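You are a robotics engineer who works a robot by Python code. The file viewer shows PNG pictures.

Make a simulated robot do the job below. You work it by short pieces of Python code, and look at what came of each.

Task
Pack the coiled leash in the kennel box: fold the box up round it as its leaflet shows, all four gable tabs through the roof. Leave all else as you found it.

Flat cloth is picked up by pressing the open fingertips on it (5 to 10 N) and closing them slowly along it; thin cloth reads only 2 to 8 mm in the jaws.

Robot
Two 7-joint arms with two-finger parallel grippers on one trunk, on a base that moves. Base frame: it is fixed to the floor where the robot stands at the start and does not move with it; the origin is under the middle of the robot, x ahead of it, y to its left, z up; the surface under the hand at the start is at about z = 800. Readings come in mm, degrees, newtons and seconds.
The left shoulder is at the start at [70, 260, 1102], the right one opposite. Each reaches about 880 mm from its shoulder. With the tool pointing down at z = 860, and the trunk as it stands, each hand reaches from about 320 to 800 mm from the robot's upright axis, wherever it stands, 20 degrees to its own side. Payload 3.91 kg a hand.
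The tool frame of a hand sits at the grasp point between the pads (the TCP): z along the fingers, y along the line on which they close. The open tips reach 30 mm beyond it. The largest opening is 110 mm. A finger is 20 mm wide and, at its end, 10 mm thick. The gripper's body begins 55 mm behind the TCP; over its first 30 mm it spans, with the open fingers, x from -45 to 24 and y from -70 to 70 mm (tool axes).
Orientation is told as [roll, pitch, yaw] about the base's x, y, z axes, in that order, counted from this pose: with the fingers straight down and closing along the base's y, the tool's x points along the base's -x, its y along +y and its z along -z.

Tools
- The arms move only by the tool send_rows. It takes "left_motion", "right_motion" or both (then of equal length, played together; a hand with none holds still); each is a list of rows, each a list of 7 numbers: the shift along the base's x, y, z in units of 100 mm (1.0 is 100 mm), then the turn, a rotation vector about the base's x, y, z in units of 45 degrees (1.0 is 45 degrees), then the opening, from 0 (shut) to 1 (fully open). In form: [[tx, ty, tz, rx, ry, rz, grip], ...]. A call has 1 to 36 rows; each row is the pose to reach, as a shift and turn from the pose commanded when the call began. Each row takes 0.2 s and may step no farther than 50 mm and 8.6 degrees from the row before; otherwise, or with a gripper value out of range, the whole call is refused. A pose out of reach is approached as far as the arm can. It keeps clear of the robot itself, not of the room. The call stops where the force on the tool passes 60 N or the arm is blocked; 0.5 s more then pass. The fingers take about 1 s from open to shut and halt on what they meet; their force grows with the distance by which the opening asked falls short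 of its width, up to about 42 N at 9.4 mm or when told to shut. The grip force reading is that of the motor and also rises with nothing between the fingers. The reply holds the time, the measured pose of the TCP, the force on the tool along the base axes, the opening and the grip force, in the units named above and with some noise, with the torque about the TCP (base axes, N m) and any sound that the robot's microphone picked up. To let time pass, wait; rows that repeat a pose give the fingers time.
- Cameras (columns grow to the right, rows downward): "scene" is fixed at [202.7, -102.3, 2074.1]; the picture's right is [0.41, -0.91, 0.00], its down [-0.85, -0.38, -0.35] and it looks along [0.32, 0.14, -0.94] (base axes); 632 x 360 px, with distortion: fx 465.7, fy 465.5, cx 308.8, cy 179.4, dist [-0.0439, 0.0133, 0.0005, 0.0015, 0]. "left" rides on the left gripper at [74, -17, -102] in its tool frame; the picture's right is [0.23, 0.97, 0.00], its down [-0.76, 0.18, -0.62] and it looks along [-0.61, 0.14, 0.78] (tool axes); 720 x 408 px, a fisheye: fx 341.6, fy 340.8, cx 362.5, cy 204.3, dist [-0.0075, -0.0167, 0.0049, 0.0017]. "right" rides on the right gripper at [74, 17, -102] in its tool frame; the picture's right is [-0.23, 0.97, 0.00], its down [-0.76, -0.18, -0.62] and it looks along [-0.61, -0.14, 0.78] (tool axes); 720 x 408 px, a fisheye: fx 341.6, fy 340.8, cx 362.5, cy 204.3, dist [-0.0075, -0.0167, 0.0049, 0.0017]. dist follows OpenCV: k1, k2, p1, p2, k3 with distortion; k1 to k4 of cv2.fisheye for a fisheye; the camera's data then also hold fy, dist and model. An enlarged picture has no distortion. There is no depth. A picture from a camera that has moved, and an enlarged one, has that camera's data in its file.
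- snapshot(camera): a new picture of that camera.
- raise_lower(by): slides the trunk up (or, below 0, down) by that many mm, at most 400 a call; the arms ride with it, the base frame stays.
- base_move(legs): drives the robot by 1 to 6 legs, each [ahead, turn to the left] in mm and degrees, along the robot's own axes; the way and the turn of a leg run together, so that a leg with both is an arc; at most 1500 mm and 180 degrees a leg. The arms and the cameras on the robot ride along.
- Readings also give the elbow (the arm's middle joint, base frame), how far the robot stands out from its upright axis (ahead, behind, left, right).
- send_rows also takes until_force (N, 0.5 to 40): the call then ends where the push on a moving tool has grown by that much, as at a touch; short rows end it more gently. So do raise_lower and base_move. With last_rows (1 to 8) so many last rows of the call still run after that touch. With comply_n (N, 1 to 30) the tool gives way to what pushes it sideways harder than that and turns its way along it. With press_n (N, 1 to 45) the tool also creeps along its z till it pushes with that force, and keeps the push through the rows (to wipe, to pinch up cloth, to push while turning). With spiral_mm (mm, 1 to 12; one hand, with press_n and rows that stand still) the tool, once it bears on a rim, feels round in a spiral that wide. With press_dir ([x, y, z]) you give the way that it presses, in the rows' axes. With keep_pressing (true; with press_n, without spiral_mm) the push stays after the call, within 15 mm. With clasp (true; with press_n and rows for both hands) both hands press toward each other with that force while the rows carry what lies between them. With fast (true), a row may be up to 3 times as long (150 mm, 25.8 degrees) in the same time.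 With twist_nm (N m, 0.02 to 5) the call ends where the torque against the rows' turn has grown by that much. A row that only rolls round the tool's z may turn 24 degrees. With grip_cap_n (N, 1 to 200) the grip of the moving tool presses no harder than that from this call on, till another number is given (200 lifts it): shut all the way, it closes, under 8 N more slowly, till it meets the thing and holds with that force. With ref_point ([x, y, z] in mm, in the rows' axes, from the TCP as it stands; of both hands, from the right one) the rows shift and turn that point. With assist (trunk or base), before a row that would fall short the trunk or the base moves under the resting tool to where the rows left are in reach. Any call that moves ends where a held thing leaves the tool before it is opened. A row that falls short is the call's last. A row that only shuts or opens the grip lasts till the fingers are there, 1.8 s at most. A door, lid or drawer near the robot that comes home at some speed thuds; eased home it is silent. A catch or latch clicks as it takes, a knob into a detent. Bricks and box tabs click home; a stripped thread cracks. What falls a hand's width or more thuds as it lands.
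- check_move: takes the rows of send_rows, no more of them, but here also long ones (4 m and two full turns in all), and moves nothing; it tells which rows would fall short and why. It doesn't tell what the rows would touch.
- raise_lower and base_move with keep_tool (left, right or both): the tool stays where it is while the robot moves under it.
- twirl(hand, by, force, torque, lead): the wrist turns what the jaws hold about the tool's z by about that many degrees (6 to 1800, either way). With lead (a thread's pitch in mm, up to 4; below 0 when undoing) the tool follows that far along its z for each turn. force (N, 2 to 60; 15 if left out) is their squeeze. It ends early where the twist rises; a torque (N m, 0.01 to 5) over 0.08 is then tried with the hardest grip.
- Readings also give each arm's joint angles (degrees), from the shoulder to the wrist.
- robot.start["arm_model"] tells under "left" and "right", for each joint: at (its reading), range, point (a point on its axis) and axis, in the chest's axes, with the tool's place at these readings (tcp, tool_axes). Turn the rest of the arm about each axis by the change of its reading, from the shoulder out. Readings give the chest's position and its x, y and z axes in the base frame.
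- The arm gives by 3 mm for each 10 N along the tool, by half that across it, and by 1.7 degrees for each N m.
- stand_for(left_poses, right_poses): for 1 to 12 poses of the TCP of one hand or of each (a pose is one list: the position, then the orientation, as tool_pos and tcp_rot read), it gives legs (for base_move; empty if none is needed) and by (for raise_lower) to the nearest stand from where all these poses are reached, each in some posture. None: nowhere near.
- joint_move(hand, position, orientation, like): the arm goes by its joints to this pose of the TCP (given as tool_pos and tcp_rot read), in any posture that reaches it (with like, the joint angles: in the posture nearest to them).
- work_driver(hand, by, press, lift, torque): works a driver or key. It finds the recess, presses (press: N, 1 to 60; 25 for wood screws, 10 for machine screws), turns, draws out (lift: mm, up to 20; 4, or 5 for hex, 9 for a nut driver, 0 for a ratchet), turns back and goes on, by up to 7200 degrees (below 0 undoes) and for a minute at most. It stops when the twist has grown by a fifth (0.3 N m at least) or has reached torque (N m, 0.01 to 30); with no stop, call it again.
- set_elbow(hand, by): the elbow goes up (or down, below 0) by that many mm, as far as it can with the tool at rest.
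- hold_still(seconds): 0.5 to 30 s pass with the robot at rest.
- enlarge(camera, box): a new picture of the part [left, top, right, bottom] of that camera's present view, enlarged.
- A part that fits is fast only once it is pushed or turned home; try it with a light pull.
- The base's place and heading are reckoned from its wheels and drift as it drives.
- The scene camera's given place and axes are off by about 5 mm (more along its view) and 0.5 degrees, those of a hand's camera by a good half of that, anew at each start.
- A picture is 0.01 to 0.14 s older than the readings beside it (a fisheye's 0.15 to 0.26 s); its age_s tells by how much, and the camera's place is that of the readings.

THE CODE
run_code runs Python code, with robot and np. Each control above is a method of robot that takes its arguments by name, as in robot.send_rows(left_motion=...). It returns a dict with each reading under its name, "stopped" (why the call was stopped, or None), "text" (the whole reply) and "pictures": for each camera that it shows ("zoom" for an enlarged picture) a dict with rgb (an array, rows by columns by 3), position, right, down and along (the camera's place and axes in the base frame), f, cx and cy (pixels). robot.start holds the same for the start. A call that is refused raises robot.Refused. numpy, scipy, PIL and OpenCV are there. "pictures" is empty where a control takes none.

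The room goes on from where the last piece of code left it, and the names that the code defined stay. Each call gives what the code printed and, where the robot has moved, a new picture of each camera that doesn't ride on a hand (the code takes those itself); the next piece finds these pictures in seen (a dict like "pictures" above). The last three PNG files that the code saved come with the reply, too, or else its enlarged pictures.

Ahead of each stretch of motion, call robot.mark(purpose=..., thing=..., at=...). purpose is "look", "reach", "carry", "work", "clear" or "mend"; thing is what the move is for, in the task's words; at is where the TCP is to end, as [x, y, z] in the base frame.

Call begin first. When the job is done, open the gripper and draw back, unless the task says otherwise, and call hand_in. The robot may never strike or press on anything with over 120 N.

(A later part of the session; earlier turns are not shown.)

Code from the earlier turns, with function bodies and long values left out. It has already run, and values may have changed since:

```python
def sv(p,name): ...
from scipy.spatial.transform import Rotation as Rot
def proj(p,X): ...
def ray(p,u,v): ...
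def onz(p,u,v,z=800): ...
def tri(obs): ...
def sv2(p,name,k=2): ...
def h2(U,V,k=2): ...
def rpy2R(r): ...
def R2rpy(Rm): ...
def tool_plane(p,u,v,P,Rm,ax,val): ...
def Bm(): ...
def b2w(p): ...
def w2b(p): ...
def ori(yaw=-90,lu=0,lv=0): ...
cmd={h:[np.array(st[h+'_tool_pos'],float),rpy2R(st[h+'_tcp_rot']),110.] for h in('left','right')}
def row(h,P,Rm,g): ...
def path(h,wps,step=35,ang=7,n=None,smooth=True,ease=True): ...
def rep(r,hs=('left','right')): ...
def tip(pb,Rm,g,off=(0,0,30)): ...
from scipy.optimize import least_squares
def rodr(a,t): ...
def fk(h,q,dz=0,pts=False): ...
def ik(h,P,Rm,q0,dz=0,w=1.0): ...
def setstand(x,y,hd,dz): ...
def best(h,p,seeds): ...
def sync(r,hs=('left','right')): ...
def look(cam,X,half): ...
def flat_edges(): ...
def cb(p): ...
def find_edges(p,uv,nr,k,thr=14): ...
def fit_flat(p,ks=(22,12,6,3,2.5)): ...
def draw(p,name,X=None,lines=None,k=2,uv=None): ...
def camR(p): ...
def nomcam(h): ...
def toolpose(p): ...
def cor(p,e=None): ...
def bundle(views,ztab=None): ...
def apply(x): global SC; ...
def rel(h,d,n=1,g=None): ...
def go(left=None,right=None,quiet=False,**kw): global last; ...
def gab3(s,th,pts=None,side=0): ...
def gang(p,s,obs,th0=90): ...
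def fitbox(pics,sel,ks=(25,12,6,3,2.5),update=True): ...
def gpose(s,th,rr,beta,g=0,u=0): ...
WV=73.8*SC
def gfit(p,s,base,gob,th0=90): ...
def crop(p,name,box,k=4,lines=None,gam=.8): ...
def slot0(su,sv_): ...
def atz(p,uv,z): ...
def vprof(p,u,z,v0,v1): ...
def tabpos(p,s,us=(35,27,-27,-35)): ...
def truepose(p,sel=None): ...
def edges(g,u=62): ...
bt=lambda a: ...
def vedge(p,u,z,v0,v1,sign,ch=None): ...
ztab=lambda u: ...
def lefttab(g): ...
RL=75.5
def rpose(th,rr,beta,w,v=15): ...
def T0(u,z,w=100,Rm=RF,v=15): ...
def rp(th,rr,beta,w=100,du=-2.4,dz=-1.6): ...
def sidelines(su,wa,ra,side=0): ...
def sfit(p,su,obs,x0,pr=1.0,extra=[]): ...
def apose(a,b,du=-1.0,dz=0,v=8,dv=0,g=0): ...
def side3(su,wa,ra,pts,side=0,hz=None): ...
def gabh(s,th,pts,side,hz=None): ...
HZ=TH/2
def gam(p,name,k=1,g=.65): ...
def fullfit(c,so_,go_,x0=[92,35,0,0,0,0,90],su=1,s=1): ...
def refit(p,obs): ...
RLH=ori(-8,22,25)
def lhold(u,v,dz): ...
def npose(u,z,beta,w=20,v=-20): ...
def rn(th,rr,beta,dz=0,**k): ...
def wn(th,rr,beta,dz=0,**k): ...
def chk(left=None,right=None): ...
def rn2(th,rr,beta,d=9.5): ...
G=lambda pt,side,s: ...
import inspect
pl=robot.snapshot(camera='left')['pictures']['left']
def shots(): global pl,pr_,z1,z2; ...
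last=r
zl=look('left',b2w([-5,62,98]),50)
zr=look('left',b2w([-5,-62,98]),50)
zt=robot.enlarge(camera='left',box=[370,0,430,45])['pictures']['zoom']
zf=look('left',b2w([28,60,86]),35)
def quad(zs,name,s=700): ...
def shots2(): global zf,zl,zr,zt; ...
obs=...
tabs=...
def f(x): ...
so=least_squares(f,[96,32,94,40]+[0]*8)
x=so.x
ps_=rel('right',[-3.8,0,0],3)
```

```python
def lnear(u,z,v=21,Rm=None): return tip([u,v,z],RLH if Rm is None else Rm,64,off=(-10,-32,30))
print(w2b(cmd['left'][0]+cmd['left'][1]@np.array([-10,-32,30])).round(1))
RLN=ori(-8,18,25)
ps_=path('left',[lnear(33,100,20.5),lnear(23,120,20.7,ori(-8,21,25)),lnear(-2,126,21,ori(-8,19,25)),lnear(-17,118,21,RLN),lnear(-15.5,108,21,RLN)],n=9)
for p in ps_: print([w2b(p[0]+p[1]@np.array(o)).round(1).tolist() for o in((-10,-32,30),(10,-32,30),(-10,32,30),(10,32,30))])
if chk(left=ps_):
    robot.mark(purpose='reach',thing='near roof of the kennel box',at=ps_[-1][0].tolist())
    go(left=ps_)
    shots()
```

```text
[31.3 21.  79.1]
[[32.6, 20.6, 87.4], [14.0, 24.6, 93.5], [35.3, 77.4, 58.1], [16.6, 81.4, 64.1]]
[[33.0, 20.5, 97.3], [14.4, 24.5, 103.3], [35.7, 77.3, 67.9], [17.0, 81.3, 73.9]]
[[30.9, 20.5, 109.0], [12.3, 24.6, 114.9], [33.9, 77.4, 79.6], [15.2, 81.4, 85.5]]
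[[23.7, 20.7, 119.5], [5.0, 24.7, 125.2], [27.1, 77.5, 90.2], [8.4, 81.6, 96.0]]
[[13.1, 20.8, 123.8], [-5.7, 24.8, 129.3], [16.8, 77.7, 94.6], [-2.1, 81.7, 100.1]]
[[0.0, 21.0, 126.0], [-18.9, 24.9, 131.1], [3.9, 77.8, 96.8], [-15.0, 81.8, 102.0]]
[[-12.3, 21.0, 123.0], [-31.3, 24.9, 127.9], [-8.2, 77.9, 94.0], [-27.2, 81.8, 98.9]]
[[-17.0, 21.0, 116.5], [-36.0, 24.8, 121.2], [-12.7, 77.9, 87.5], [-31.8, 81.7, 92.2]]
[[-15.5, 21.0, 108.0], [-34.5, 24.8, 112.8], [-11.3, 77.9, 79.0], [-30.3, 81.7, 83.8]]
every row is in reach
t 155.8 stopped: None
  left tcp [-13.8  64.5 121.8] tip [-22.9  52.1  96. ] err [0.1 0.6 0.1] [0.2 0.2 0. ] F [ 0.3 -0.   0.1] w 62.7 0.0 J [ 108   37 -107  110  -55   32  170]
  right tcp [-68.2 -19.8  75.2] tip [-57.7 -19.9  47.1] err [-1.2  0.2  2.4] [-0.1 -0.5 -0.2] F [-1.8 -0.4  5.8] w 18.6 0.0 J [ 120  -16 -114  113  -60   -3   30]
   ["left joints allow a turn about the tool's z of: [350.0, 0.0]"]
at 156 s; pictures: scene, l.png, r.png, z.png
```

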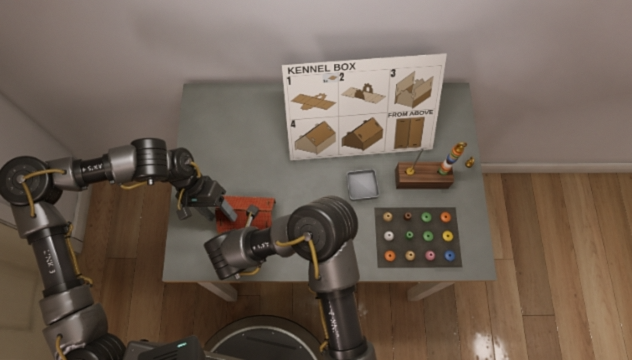

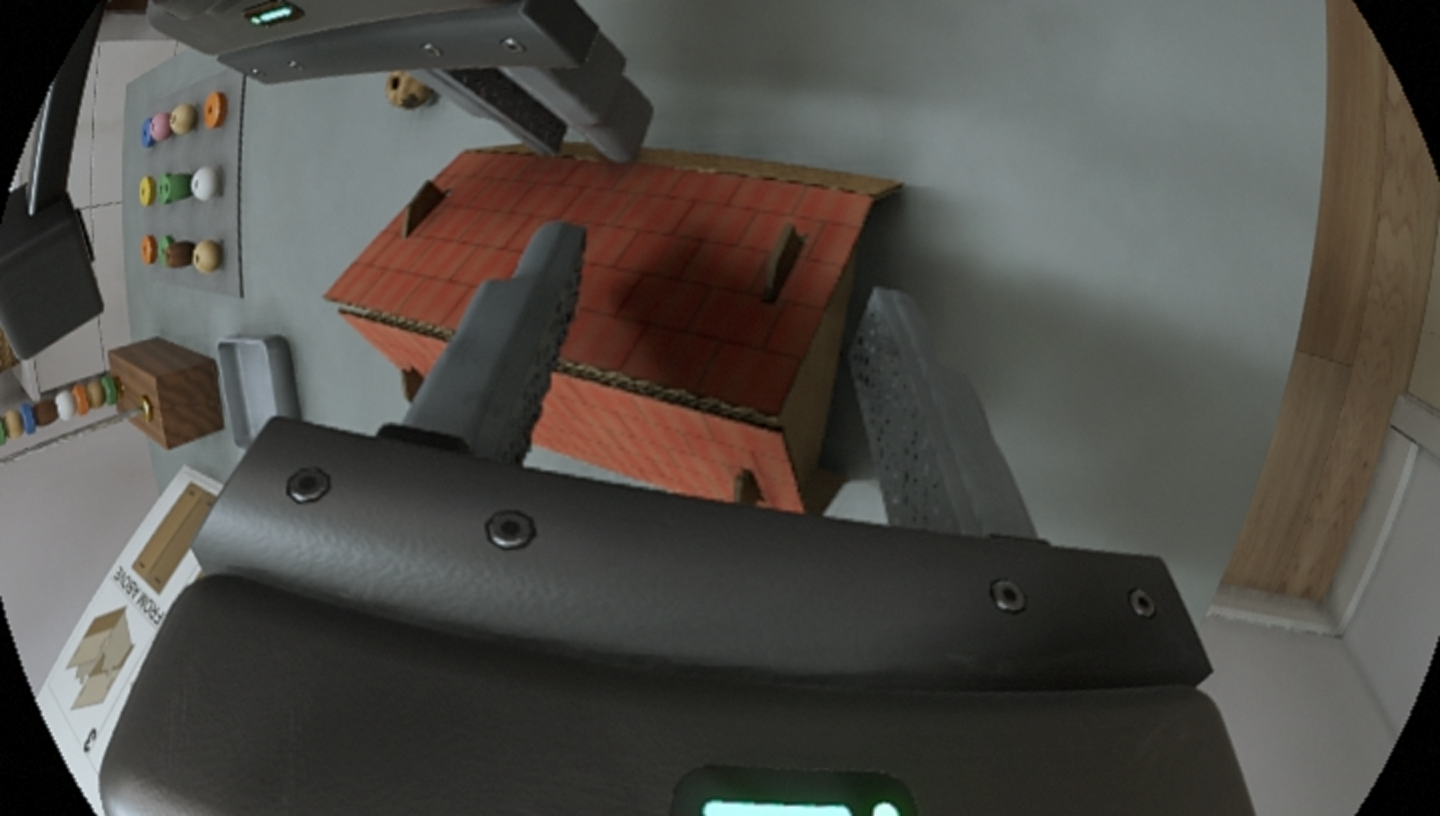

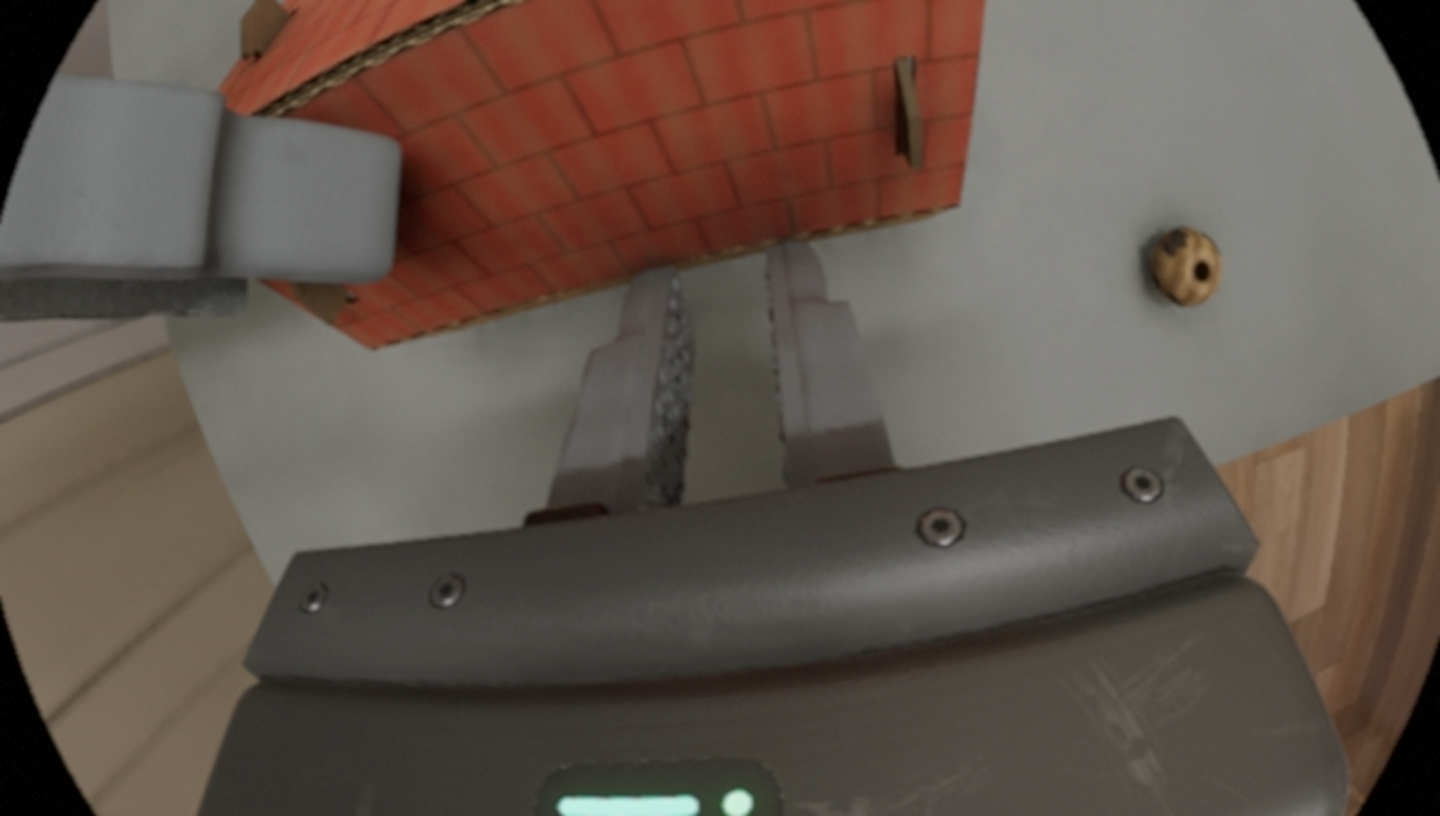

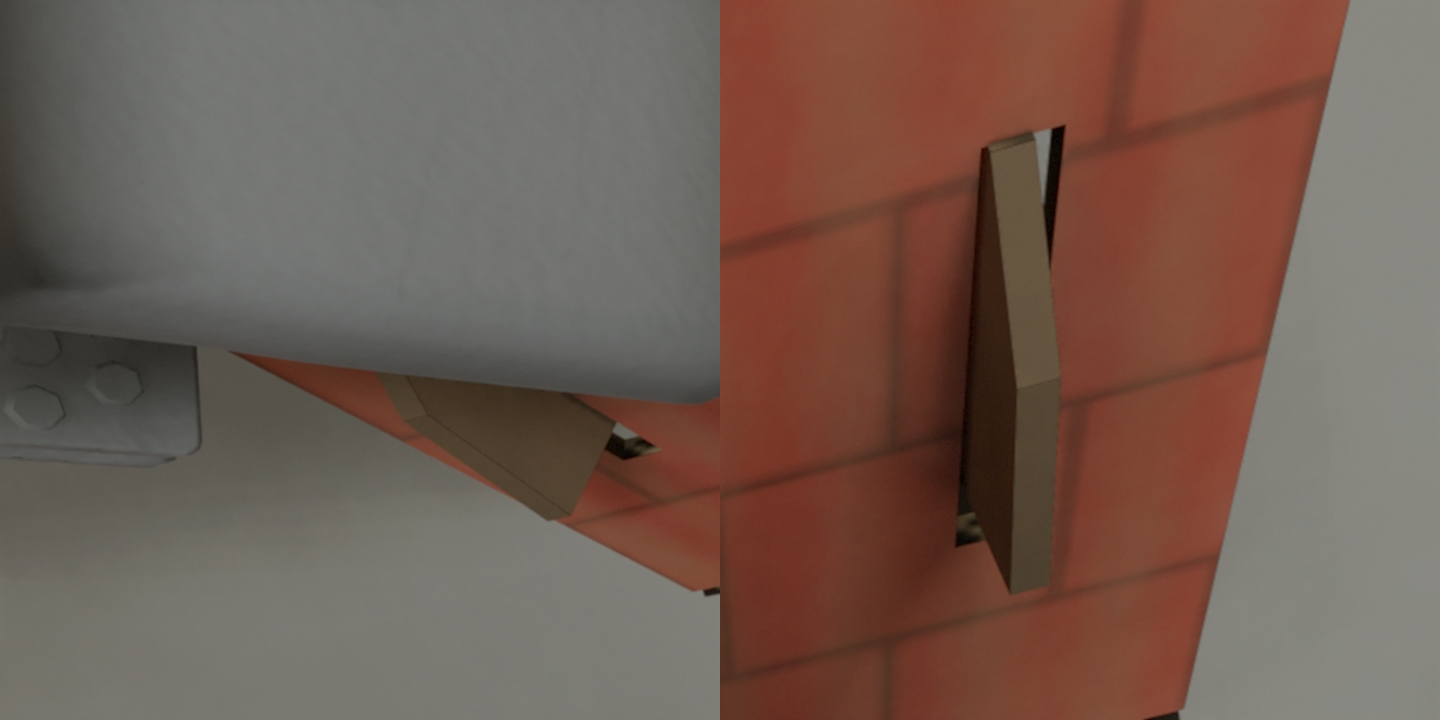

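```python
def tabshots(names=('/tmp/a.png',)):
    global zs,pl
    zs=[look('left',b2w([-27,-60,87]),24),look('left',b2w([-27,61,87]),32)]
    quad(zs,'/tmp/a.png',720)
    pl=robot.snapshot(camera='left')['pictures']['left'];gam(pl,'/tmp/l.png',2,.8)
    gam(robot.snapshot(camera='right')['pictures']['right'],'/tmp/r.png',2,.8)
ps_=rel('left',np.array([0.72,0,-0.69])*19,14)
if chk(left=ps_):
    robot.mark(purpose='work',thing='near roof of the kennel box',at=ps_[-1][0].tolist())
    go(left=ps_,until_force=2.5)
    tabshots()
```

```text
every row is in reach
t 158.3 stopped: stopped in row 10 (left hand): the force on the tool changed by as much as was asked; the commanded pose now lies on the row's line, as far along as the tool got
  left tcp [ -6.   64.1 113.7] tip [-15.1  51.6  87.9] err [-0.2  0.2 -0.2] [0.1 0.2 0.1] F [-0.2  0.4 -0.2] w 62.7 0.2 J [ 107   37 -108  108  -55   32  169]
  right tcp [-68.  -19.5  75.6] tip [-57.4 -19.6  47.5] err [-0.9  0.5  2.8] [-0.1 -0.6 -0.2] F [-0.3 -0.1  1.8] w 18.7 0.2 J [ 120  -16 -114  114  -60   -4   30]
   ["left joints allow a turn about the tool's z of: [350.0, 0.0]", "stopped in row 10 (left hand): the force on the tool changed by as much as was asked; the commanded pose now lies on the row's line, as far along as the tool got"]
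at 158 s; pictures: scene, a.png, l.png, r.png
```

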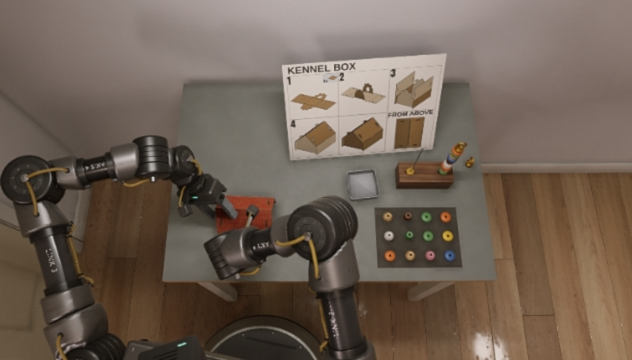

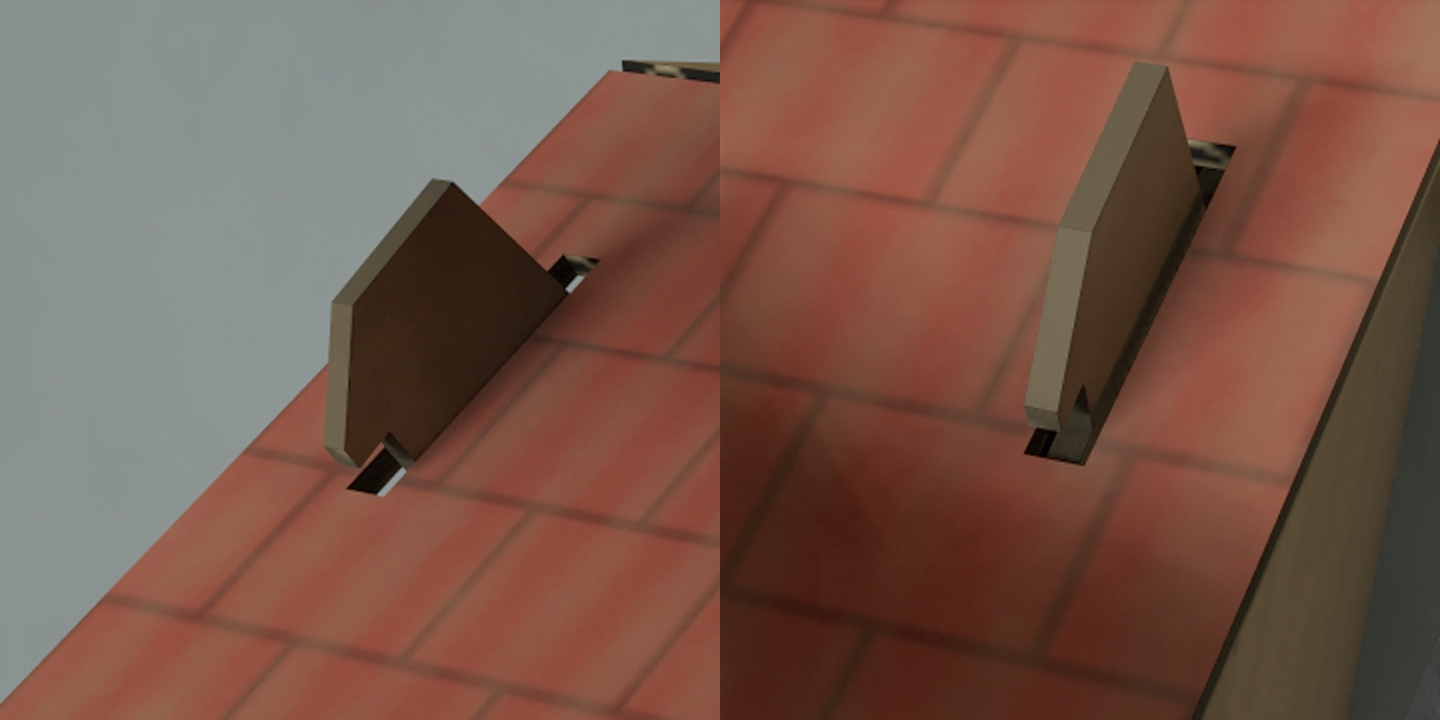

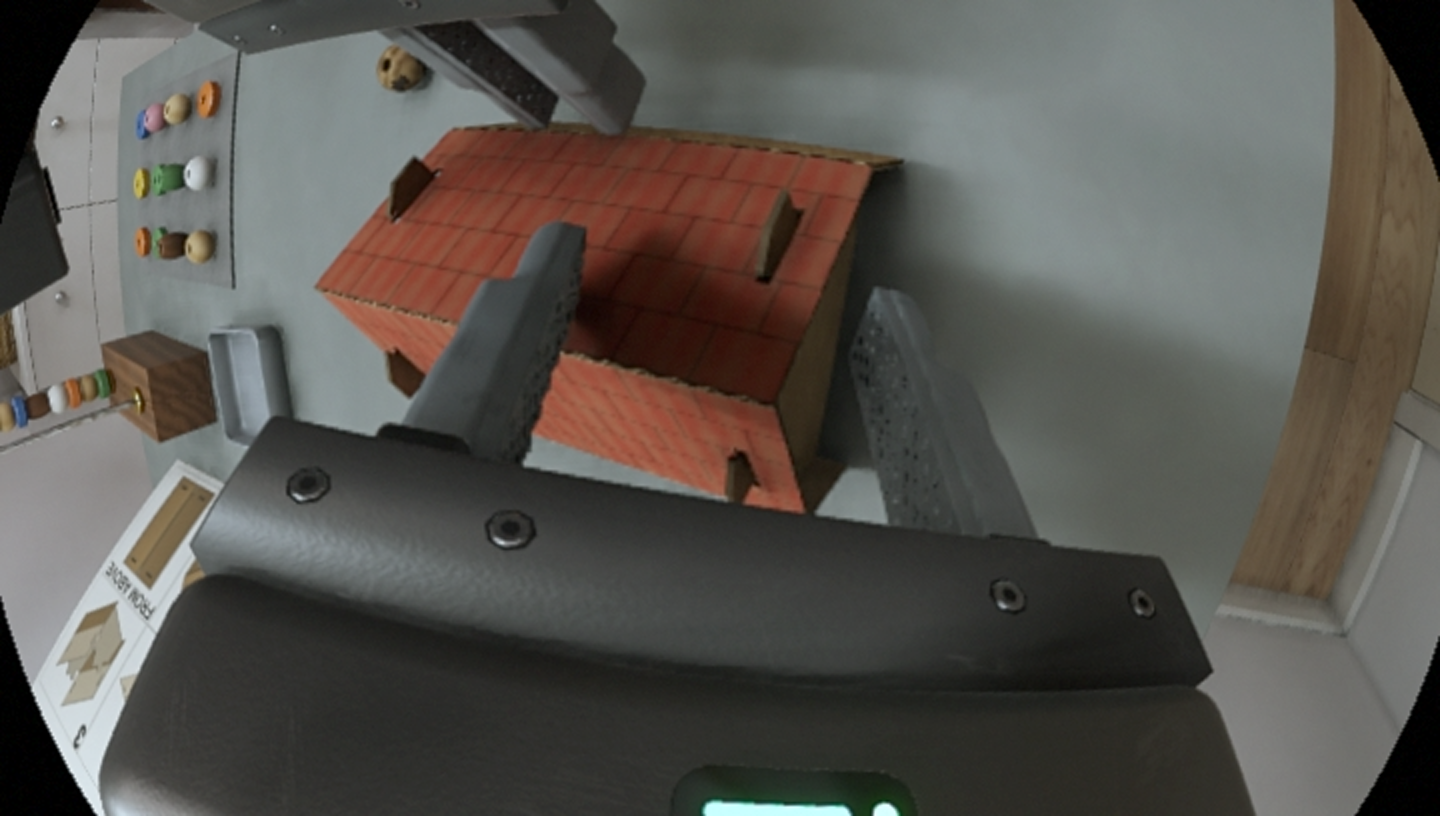

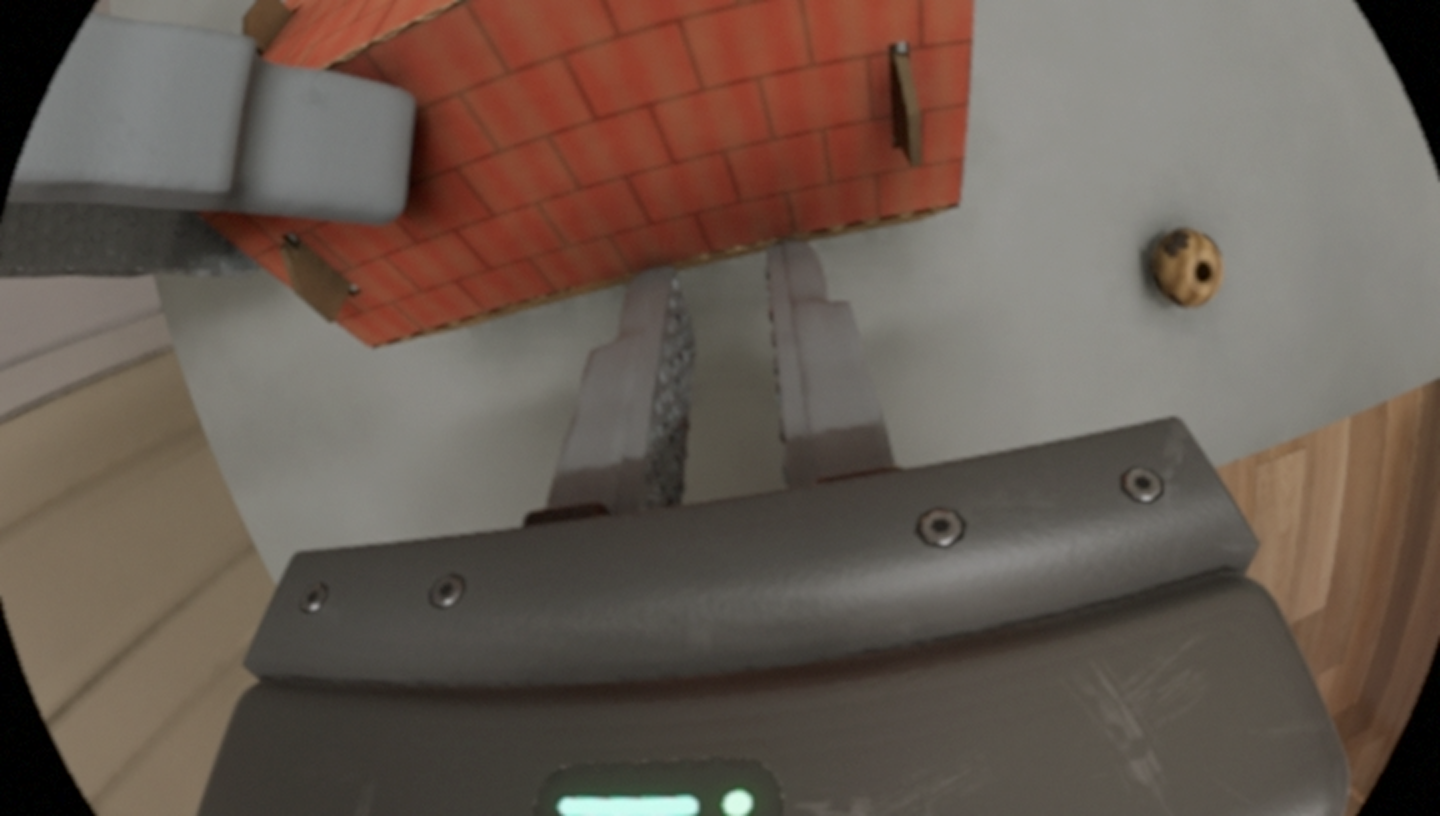

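```python
P,Rm,g=cmd['right']
pr2=[(P+Bm()@np.array(d,float),Rm,g) for d in([-1.5,0,0.3],[-3.5,0,0.8],[-6,0,1.8],[-10,0,3.5],[-16,0,7],[-22,0,11])]
P,Rm,g=cmd['left']
pl2=[(P+Bm()@np.array([0,0,-d]),Rm,g) for d in(0.8,1.8,2.6,3.2,3.6,3.8)]
if chk(left=pl2,right=pr2):
    robot.mark(purpose='work',thing='near roof of the kennel box',at=pl2[-1][0].tolist())
    go(left=pl2,right=pr2)
    tabshots()
```

```text
every row is in reach
t 159.9 stopped: None
  left tcp [ -6.1  64.  111.3] tip [-15.2  51.6  85.5] err [-0.3  0.2  1.2] [ 0.1  0.2 -0.1] F [-0.2  0.4  0.7] w 62.8 0.4 J [ 107   37 -108  108  -55   32  168]
  right tcp [-90.1 -20.7  87.6] tip [-79.5 -20.7  59.5] err [-1.  -0.7  3.8] [-0.1 -0.6 -0.2] F [ 0.2 -0.3 -0.1] w 18.7 0.2 J [ 122  -16 -111  117  -62   -3   35]
   ["left joints allow a turn about the tool's z of: [350.0, 0.0]", "right joints allow a turn about the tool's z of: [140.0, -110.0]"]
at 160 s; pictures: scene, a.png, l.png, r.png
```

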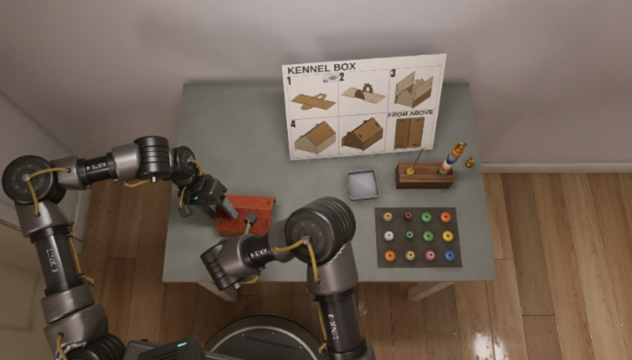

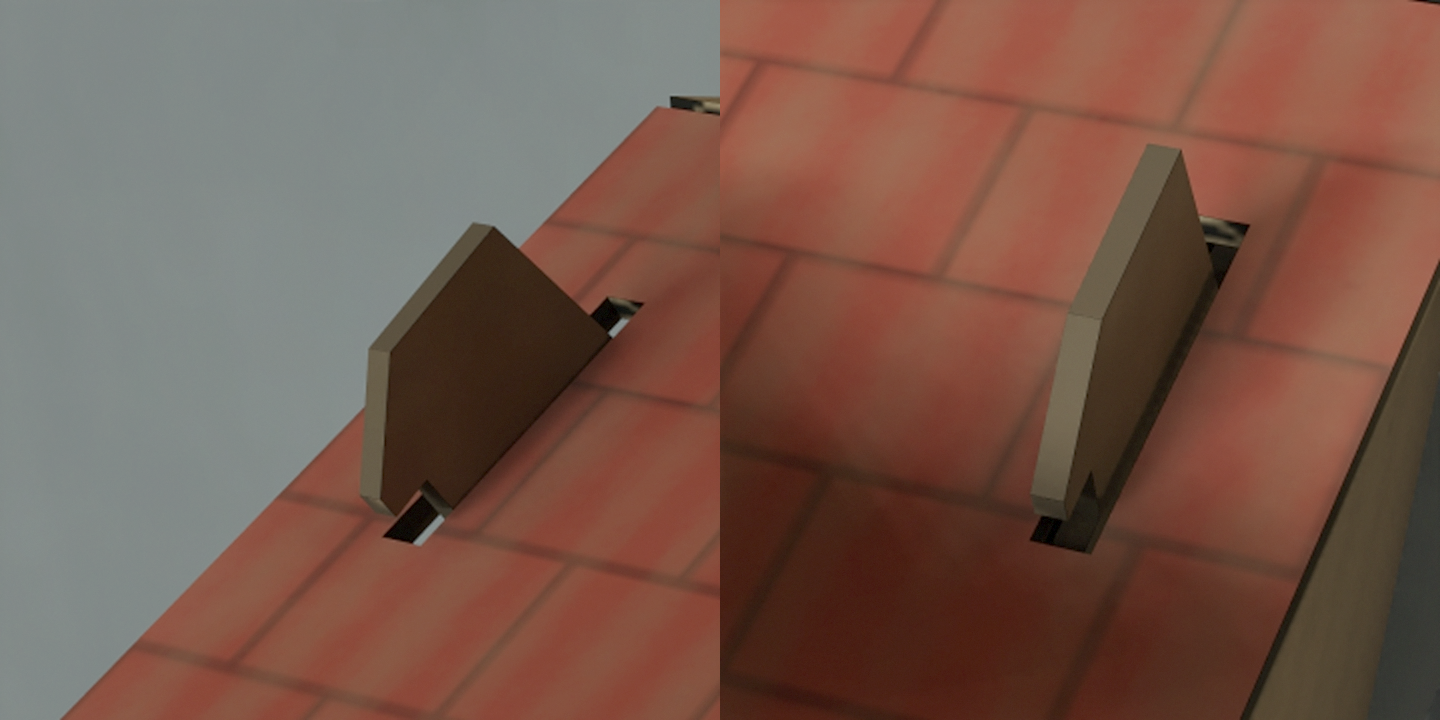

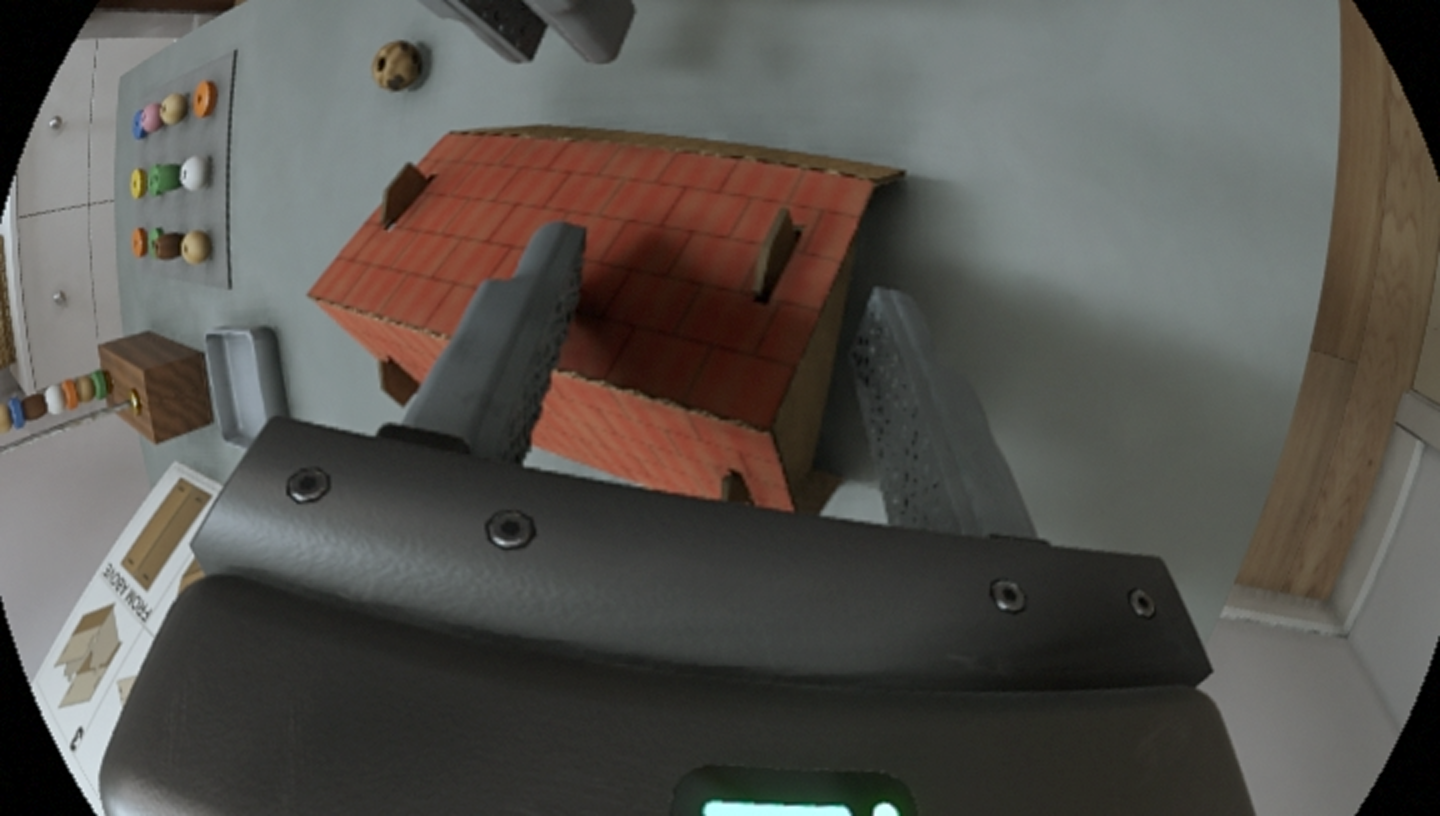

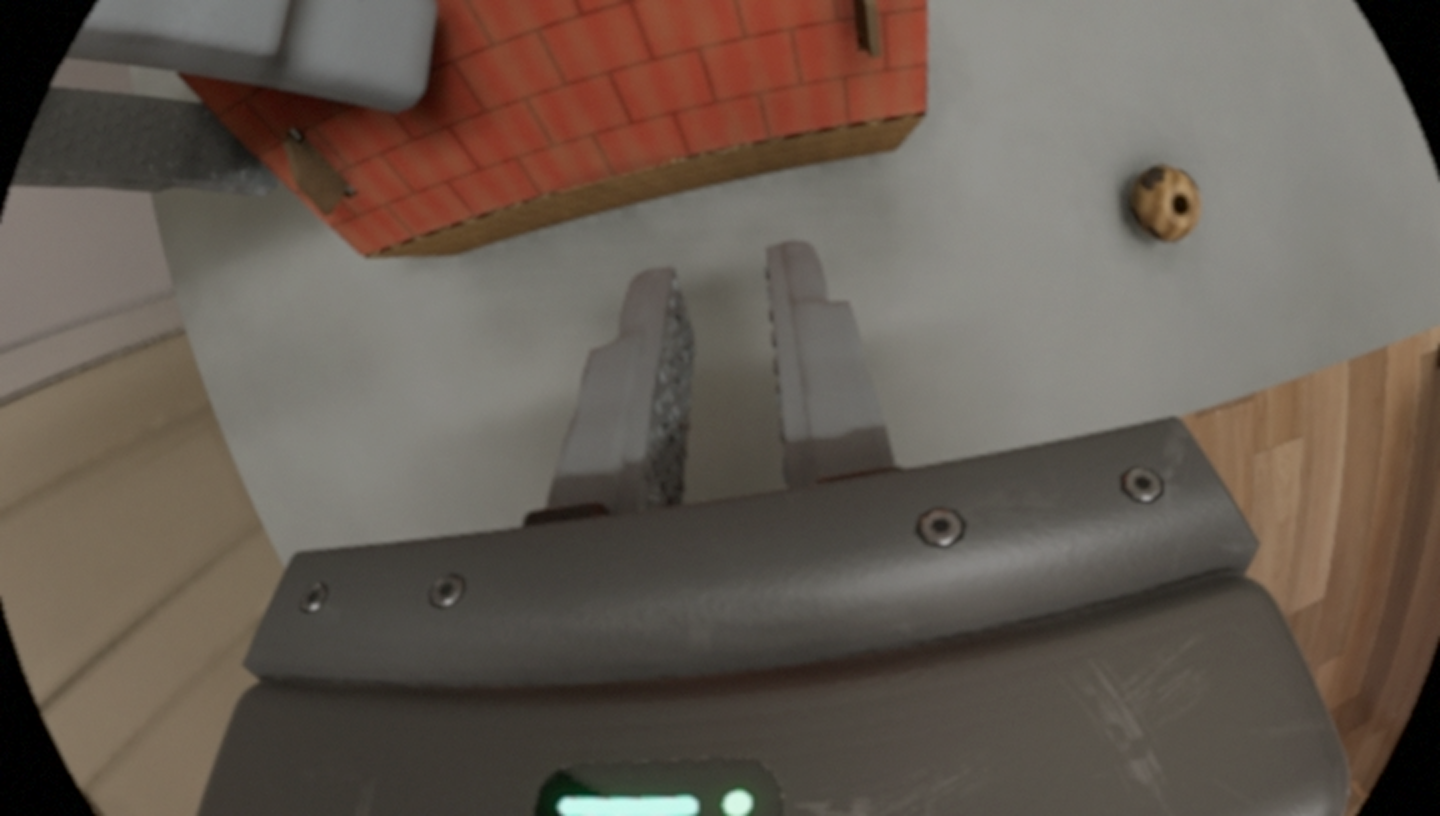

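```python
ps_=rel('left',[-0.8,0,-9],8)
if chk(left=ps_):
    robot.mark(purpose='work',thing='near roof of the kennel box',at=ps_[-1][0].tolist())
    go(left=ps_,until_force=6)
    tabshots()
```

```text
every row is in reach
t 162.1 stopped: None
  left tcp [ -7.7  64.  101.8] tip [-16.8  51.6  76.1] err [-1.1  0.2  0.7] [0.1 0.3 0.1] F [-0.4  0.4  0.3] w 62.7 0.1 J [ 106   37 -108  108  -55   31  168]
  right tcp [-90.1 -20.7  87.5] tip [-79.5 -20.7  59.4] err [-1.  -0.7  3.7] [-0.1 -0.6 -0.2] F [-0.4  0.  -0.8] w 18.7 0.0 J [ 122  -16 -111  117  -62   -3   34]
   ["left joints allow a turn about the tool's z of: [350.0, 0.0]"]
at 162 s; pictures: scene, a.png, l.png, r.png
```

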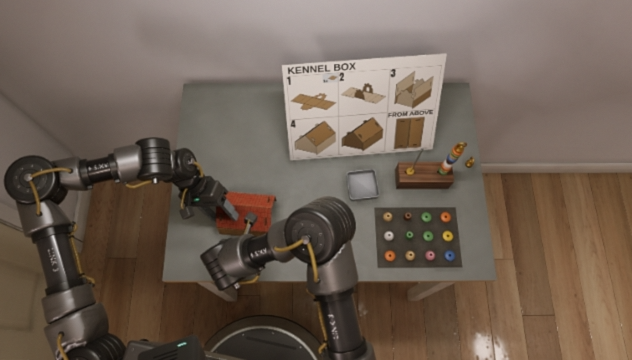

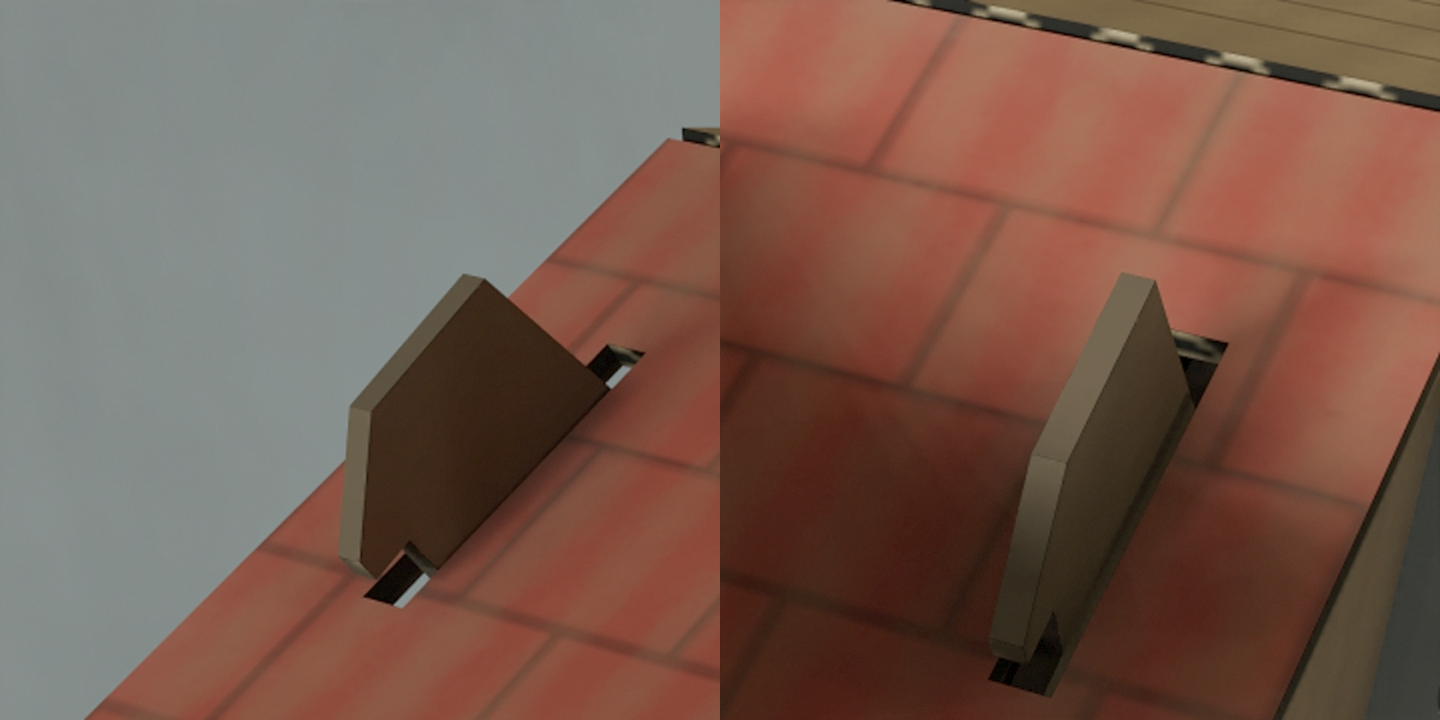

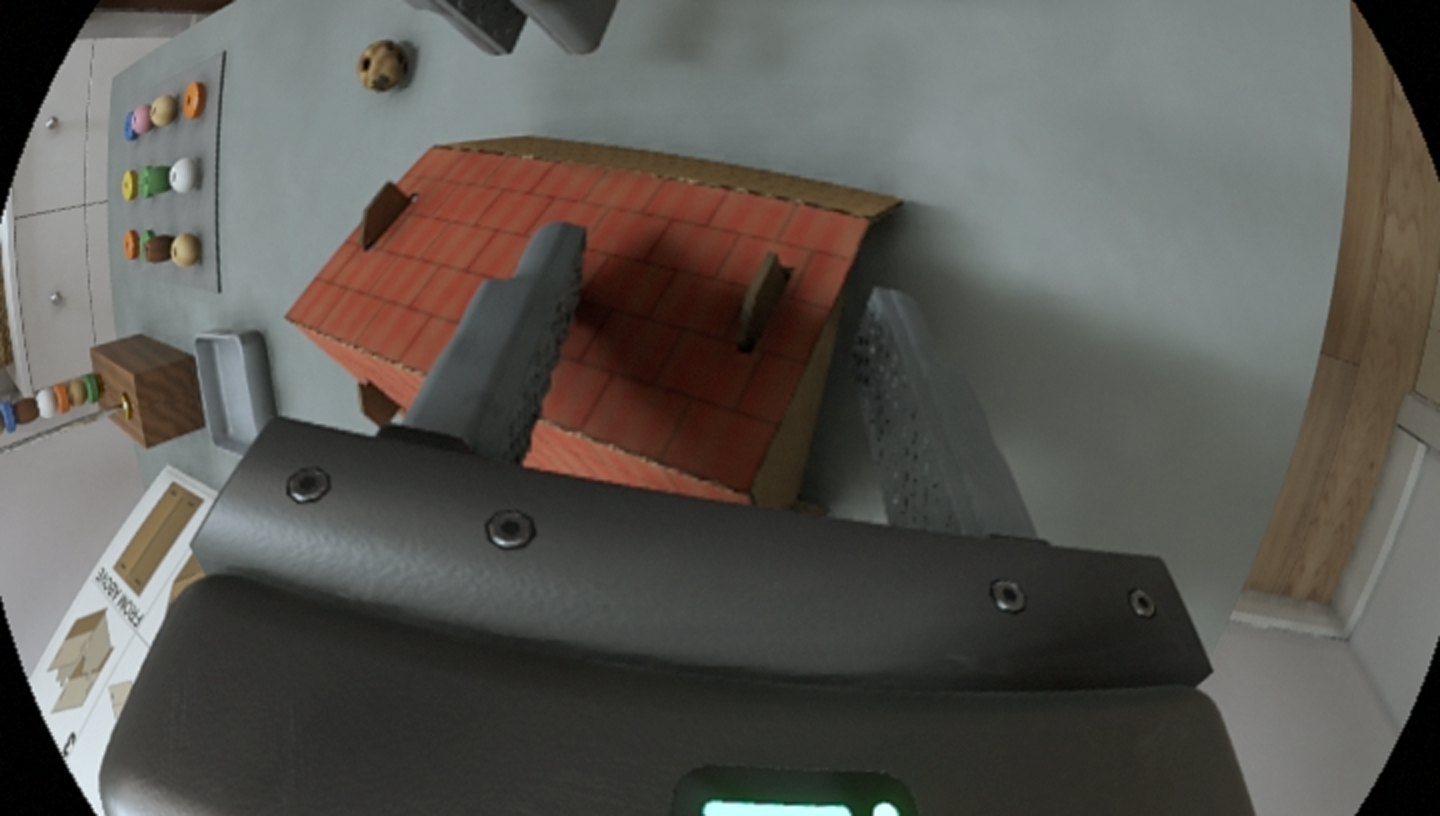

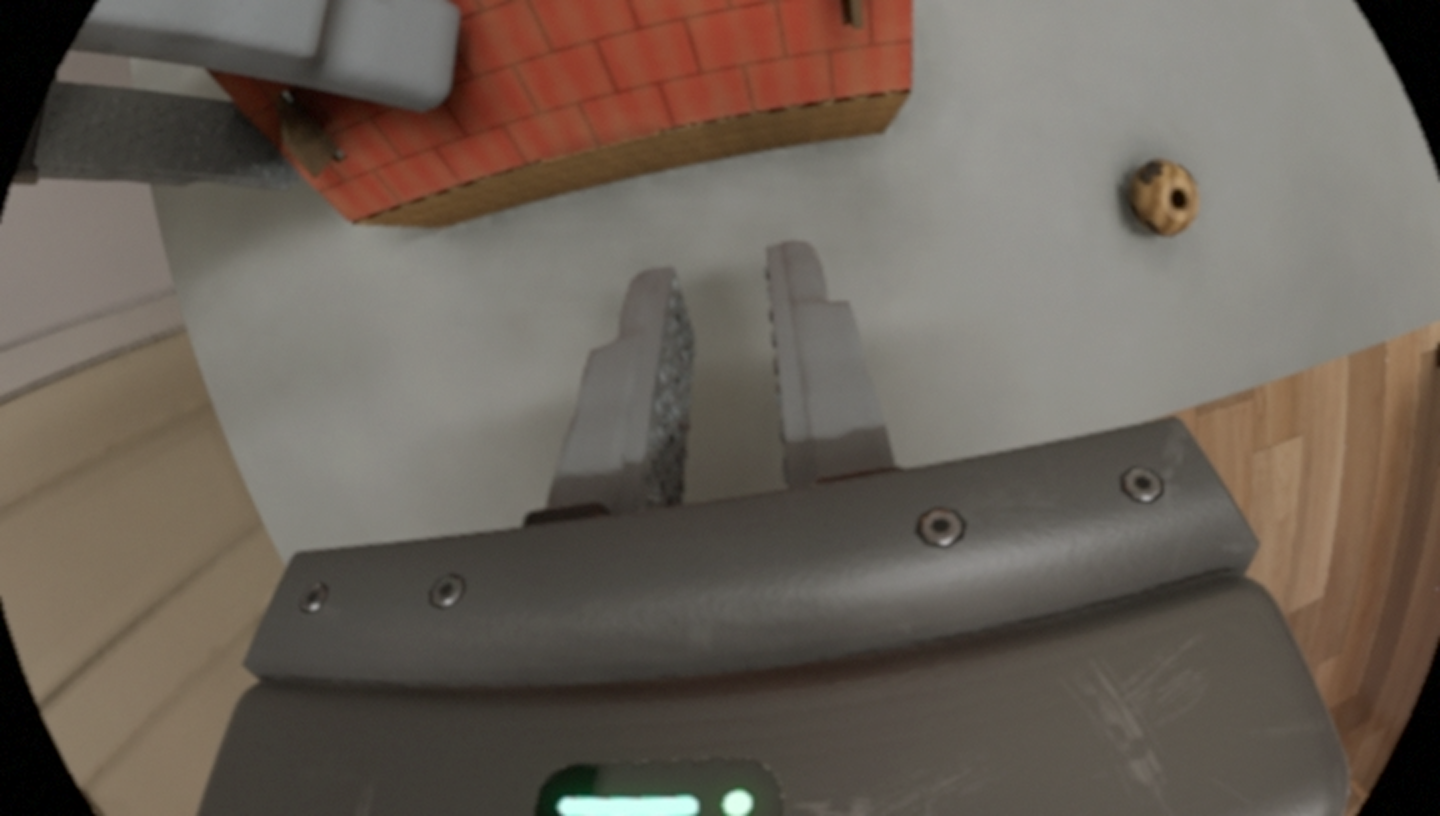

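```python
pl['cam']='left';pl['base']={k:v for k,v in pl.items() if k not in('rgb','base')}
pr_=robot.snapshot(camera='right')['pictures']['right'];pr_['cam']='right';pr_['base']={k:v for k,v in pr_.items() if k not in('rgb','base')}
za=look('left',b2w([6,-70,108]),22);zb=look('left',b2w([8,73,110]),30)
quad([za,zb],'/tmp/a.png',720)
zsx=look('scene',b2w([8,0,90]),48);gam(zsx,'/tmp/s.png',1.5,.8)
```

```text
at 162 s; pictures: a.png, s.png
```

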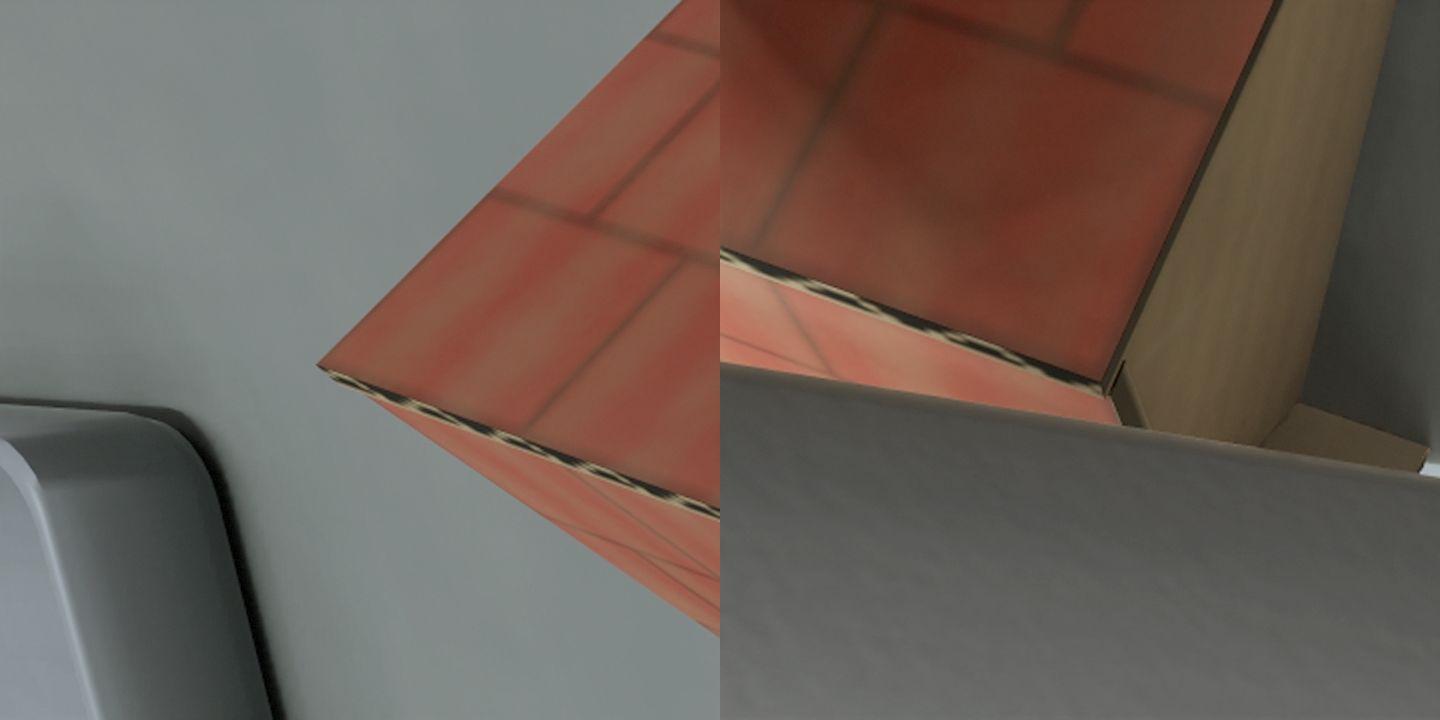

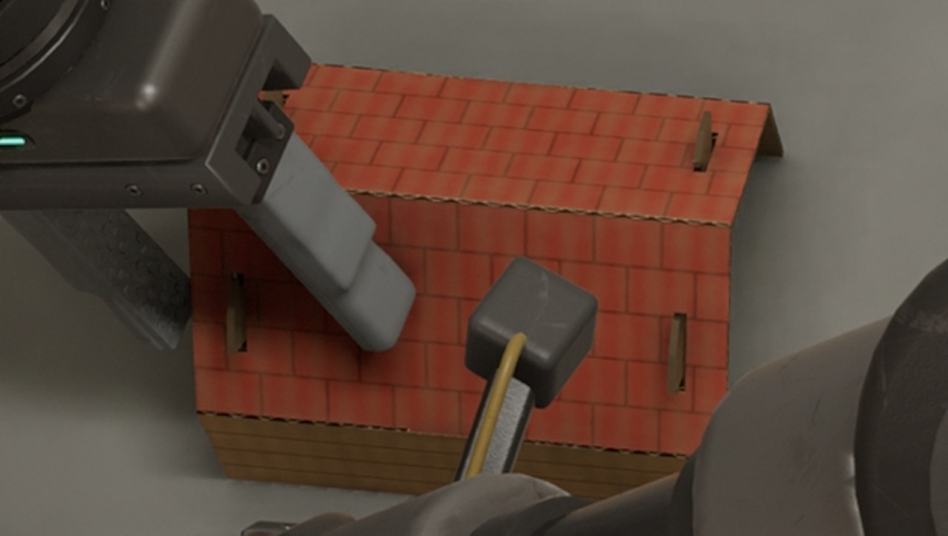

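```python
obs=[(za,-1,(1,RL,-WV),-1,(317,365),3),(zb,-1,(1,RL,WV),-1,(381,383),3),(zb,-1,(1,RL,WV),1,(387,398),3),
 (zs[0],-1,(1,0,-WV),-1,(669,138),3),(zs[0],-1,(1,46.7,-61.7),-1,(364,599),3),(zs[0],-1,(1,46.7,-58.2),-1,(402,607),3),(zs[0],-1,(1,21.1,-61.7),-1,(610,345),3),(zs[0],-1,(1,21.1,-58.2),-1,(646,352),3),
 (zs[1],-1,(1,46.7,58.2),-1,(269,679),3),(zs[1],-1,(1,46.7,61.7),-1,(332,695),3),(zs[1],-1,(1,21.1,61.7),-1,(508,343),3),
 (pl,-1,(1,0,WV),-1,h2(869,222),.7),(pl,-1,(0,0,WV),-1,h2(903,201),.7),(pl,-1,(0,0,-WV),-1,h2(530,136),.7)]
tabs=[(zs[1],(-40.3,60.9,82),(434,280)),(zs[1],(-31.5,60.9,91),(346,461)),(zs[1],(-22.8,60.9,92),(306,645)),
      (zs[0],(-40.3,-59.1,82),(485,278)),(zs[0],(-31.5,-59.1,91),(371,410)),(zs[0],(-22.8,-59.1,92),(360,561))]
def f(x):
    Rr=Rot.from_rotvec(np.radians(x[5:8])).as_matrix();c=np.array([0,0,0.])
    T=lambda X:b2w(Rr@(np.array(X)-c)+c+x[2:5])
    r=[(proj(cor(p),T(side3(su,*x[0:2],[pt],sd)[0]))-uv)/w for p,su,pt,sd,uv,w in obs]
    r+=[(proj(cor(p),T(np.array(X)+[0,x[8] if X[1]>0 else x[9],0]))-uv)/5 for p,X,uv in tabs]
    return np.r_[np.ravel(r),x[2:4]/20,x[4]/1.5,x[5:7]/.5,x[7]/10,x[8:]/1]
so=least_squares(f,[96,34]+[0]*8);x=so.x;print(x.round(2));print(so.fun.round(1).tolist())
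Rr=Rot.from_rotvec(np.radians(x[5:8])).as_matrix()
for v in(-73,0,20,73): print('ridge outer',(Rr@side3(-1,*x[:2],[(1,RL,v)],-1)[0]+x[2:5]).round(1))
print('local ridge',side3(-1,*x[:2],[(1,RL,0)],-1).round(1),'slot end',side3(-1,*x[:2],[(1,46.7,0)],-1).round(1))
Pm=np.array(last['left_tool_pos']);Rm=rpy2R(last['left_tcp_rot'])
print([w2b(Pm+Rm@np.array(o)).round(1).tolist() for o in((-10,-32,30),(10,-32,30),(-10,32,30),(10,32,30))])
```

```text
[95.43 34.73  9.49  1.4  -0.47 -0.19  0.51 -1.26 -0.64 -1.08]
[-0.8, 0.4, 0.8, -0.5, -0.0, -0.3, 0.2, -1.2, 0.3, -0.5, 0.5, 0.5, -0.7, 0.0, -0.1, 0.7, -0.3, 0.0, -0.7, 0.6, -0.9, 0.7, 0.8, -1.0, 1.2, 0.4, 0.8, 0.9, 0.3, -0.0, -0.2, 1.4, 0.2, -1.7, 0.5, -0.0, -0.3, 1.0, 0.4, -1.4, 0.5, 0.1, -0.3, -0.4, 1.0, -0.1, -0.6, -1.1]
ridge outer [  7.8 -71.2 112.6]
ridge outer [  9.4   1.8 112.3]
ridge outer [  9.9  21.8 112.3]
ridge outer [ 11.   74.8 112.1]
local ridge [[ -1.1   0.  112.8]] slot end [[-19.6   0.   90.8]]
[[-9.3, 21.2, 88.1], [-28.3, 25.0, 93.0], [-5.3, 78.2, 59.1], [-24.3, 82.0, 64.0]]
at 162 s; pictures: none, as the robot has not moved
```

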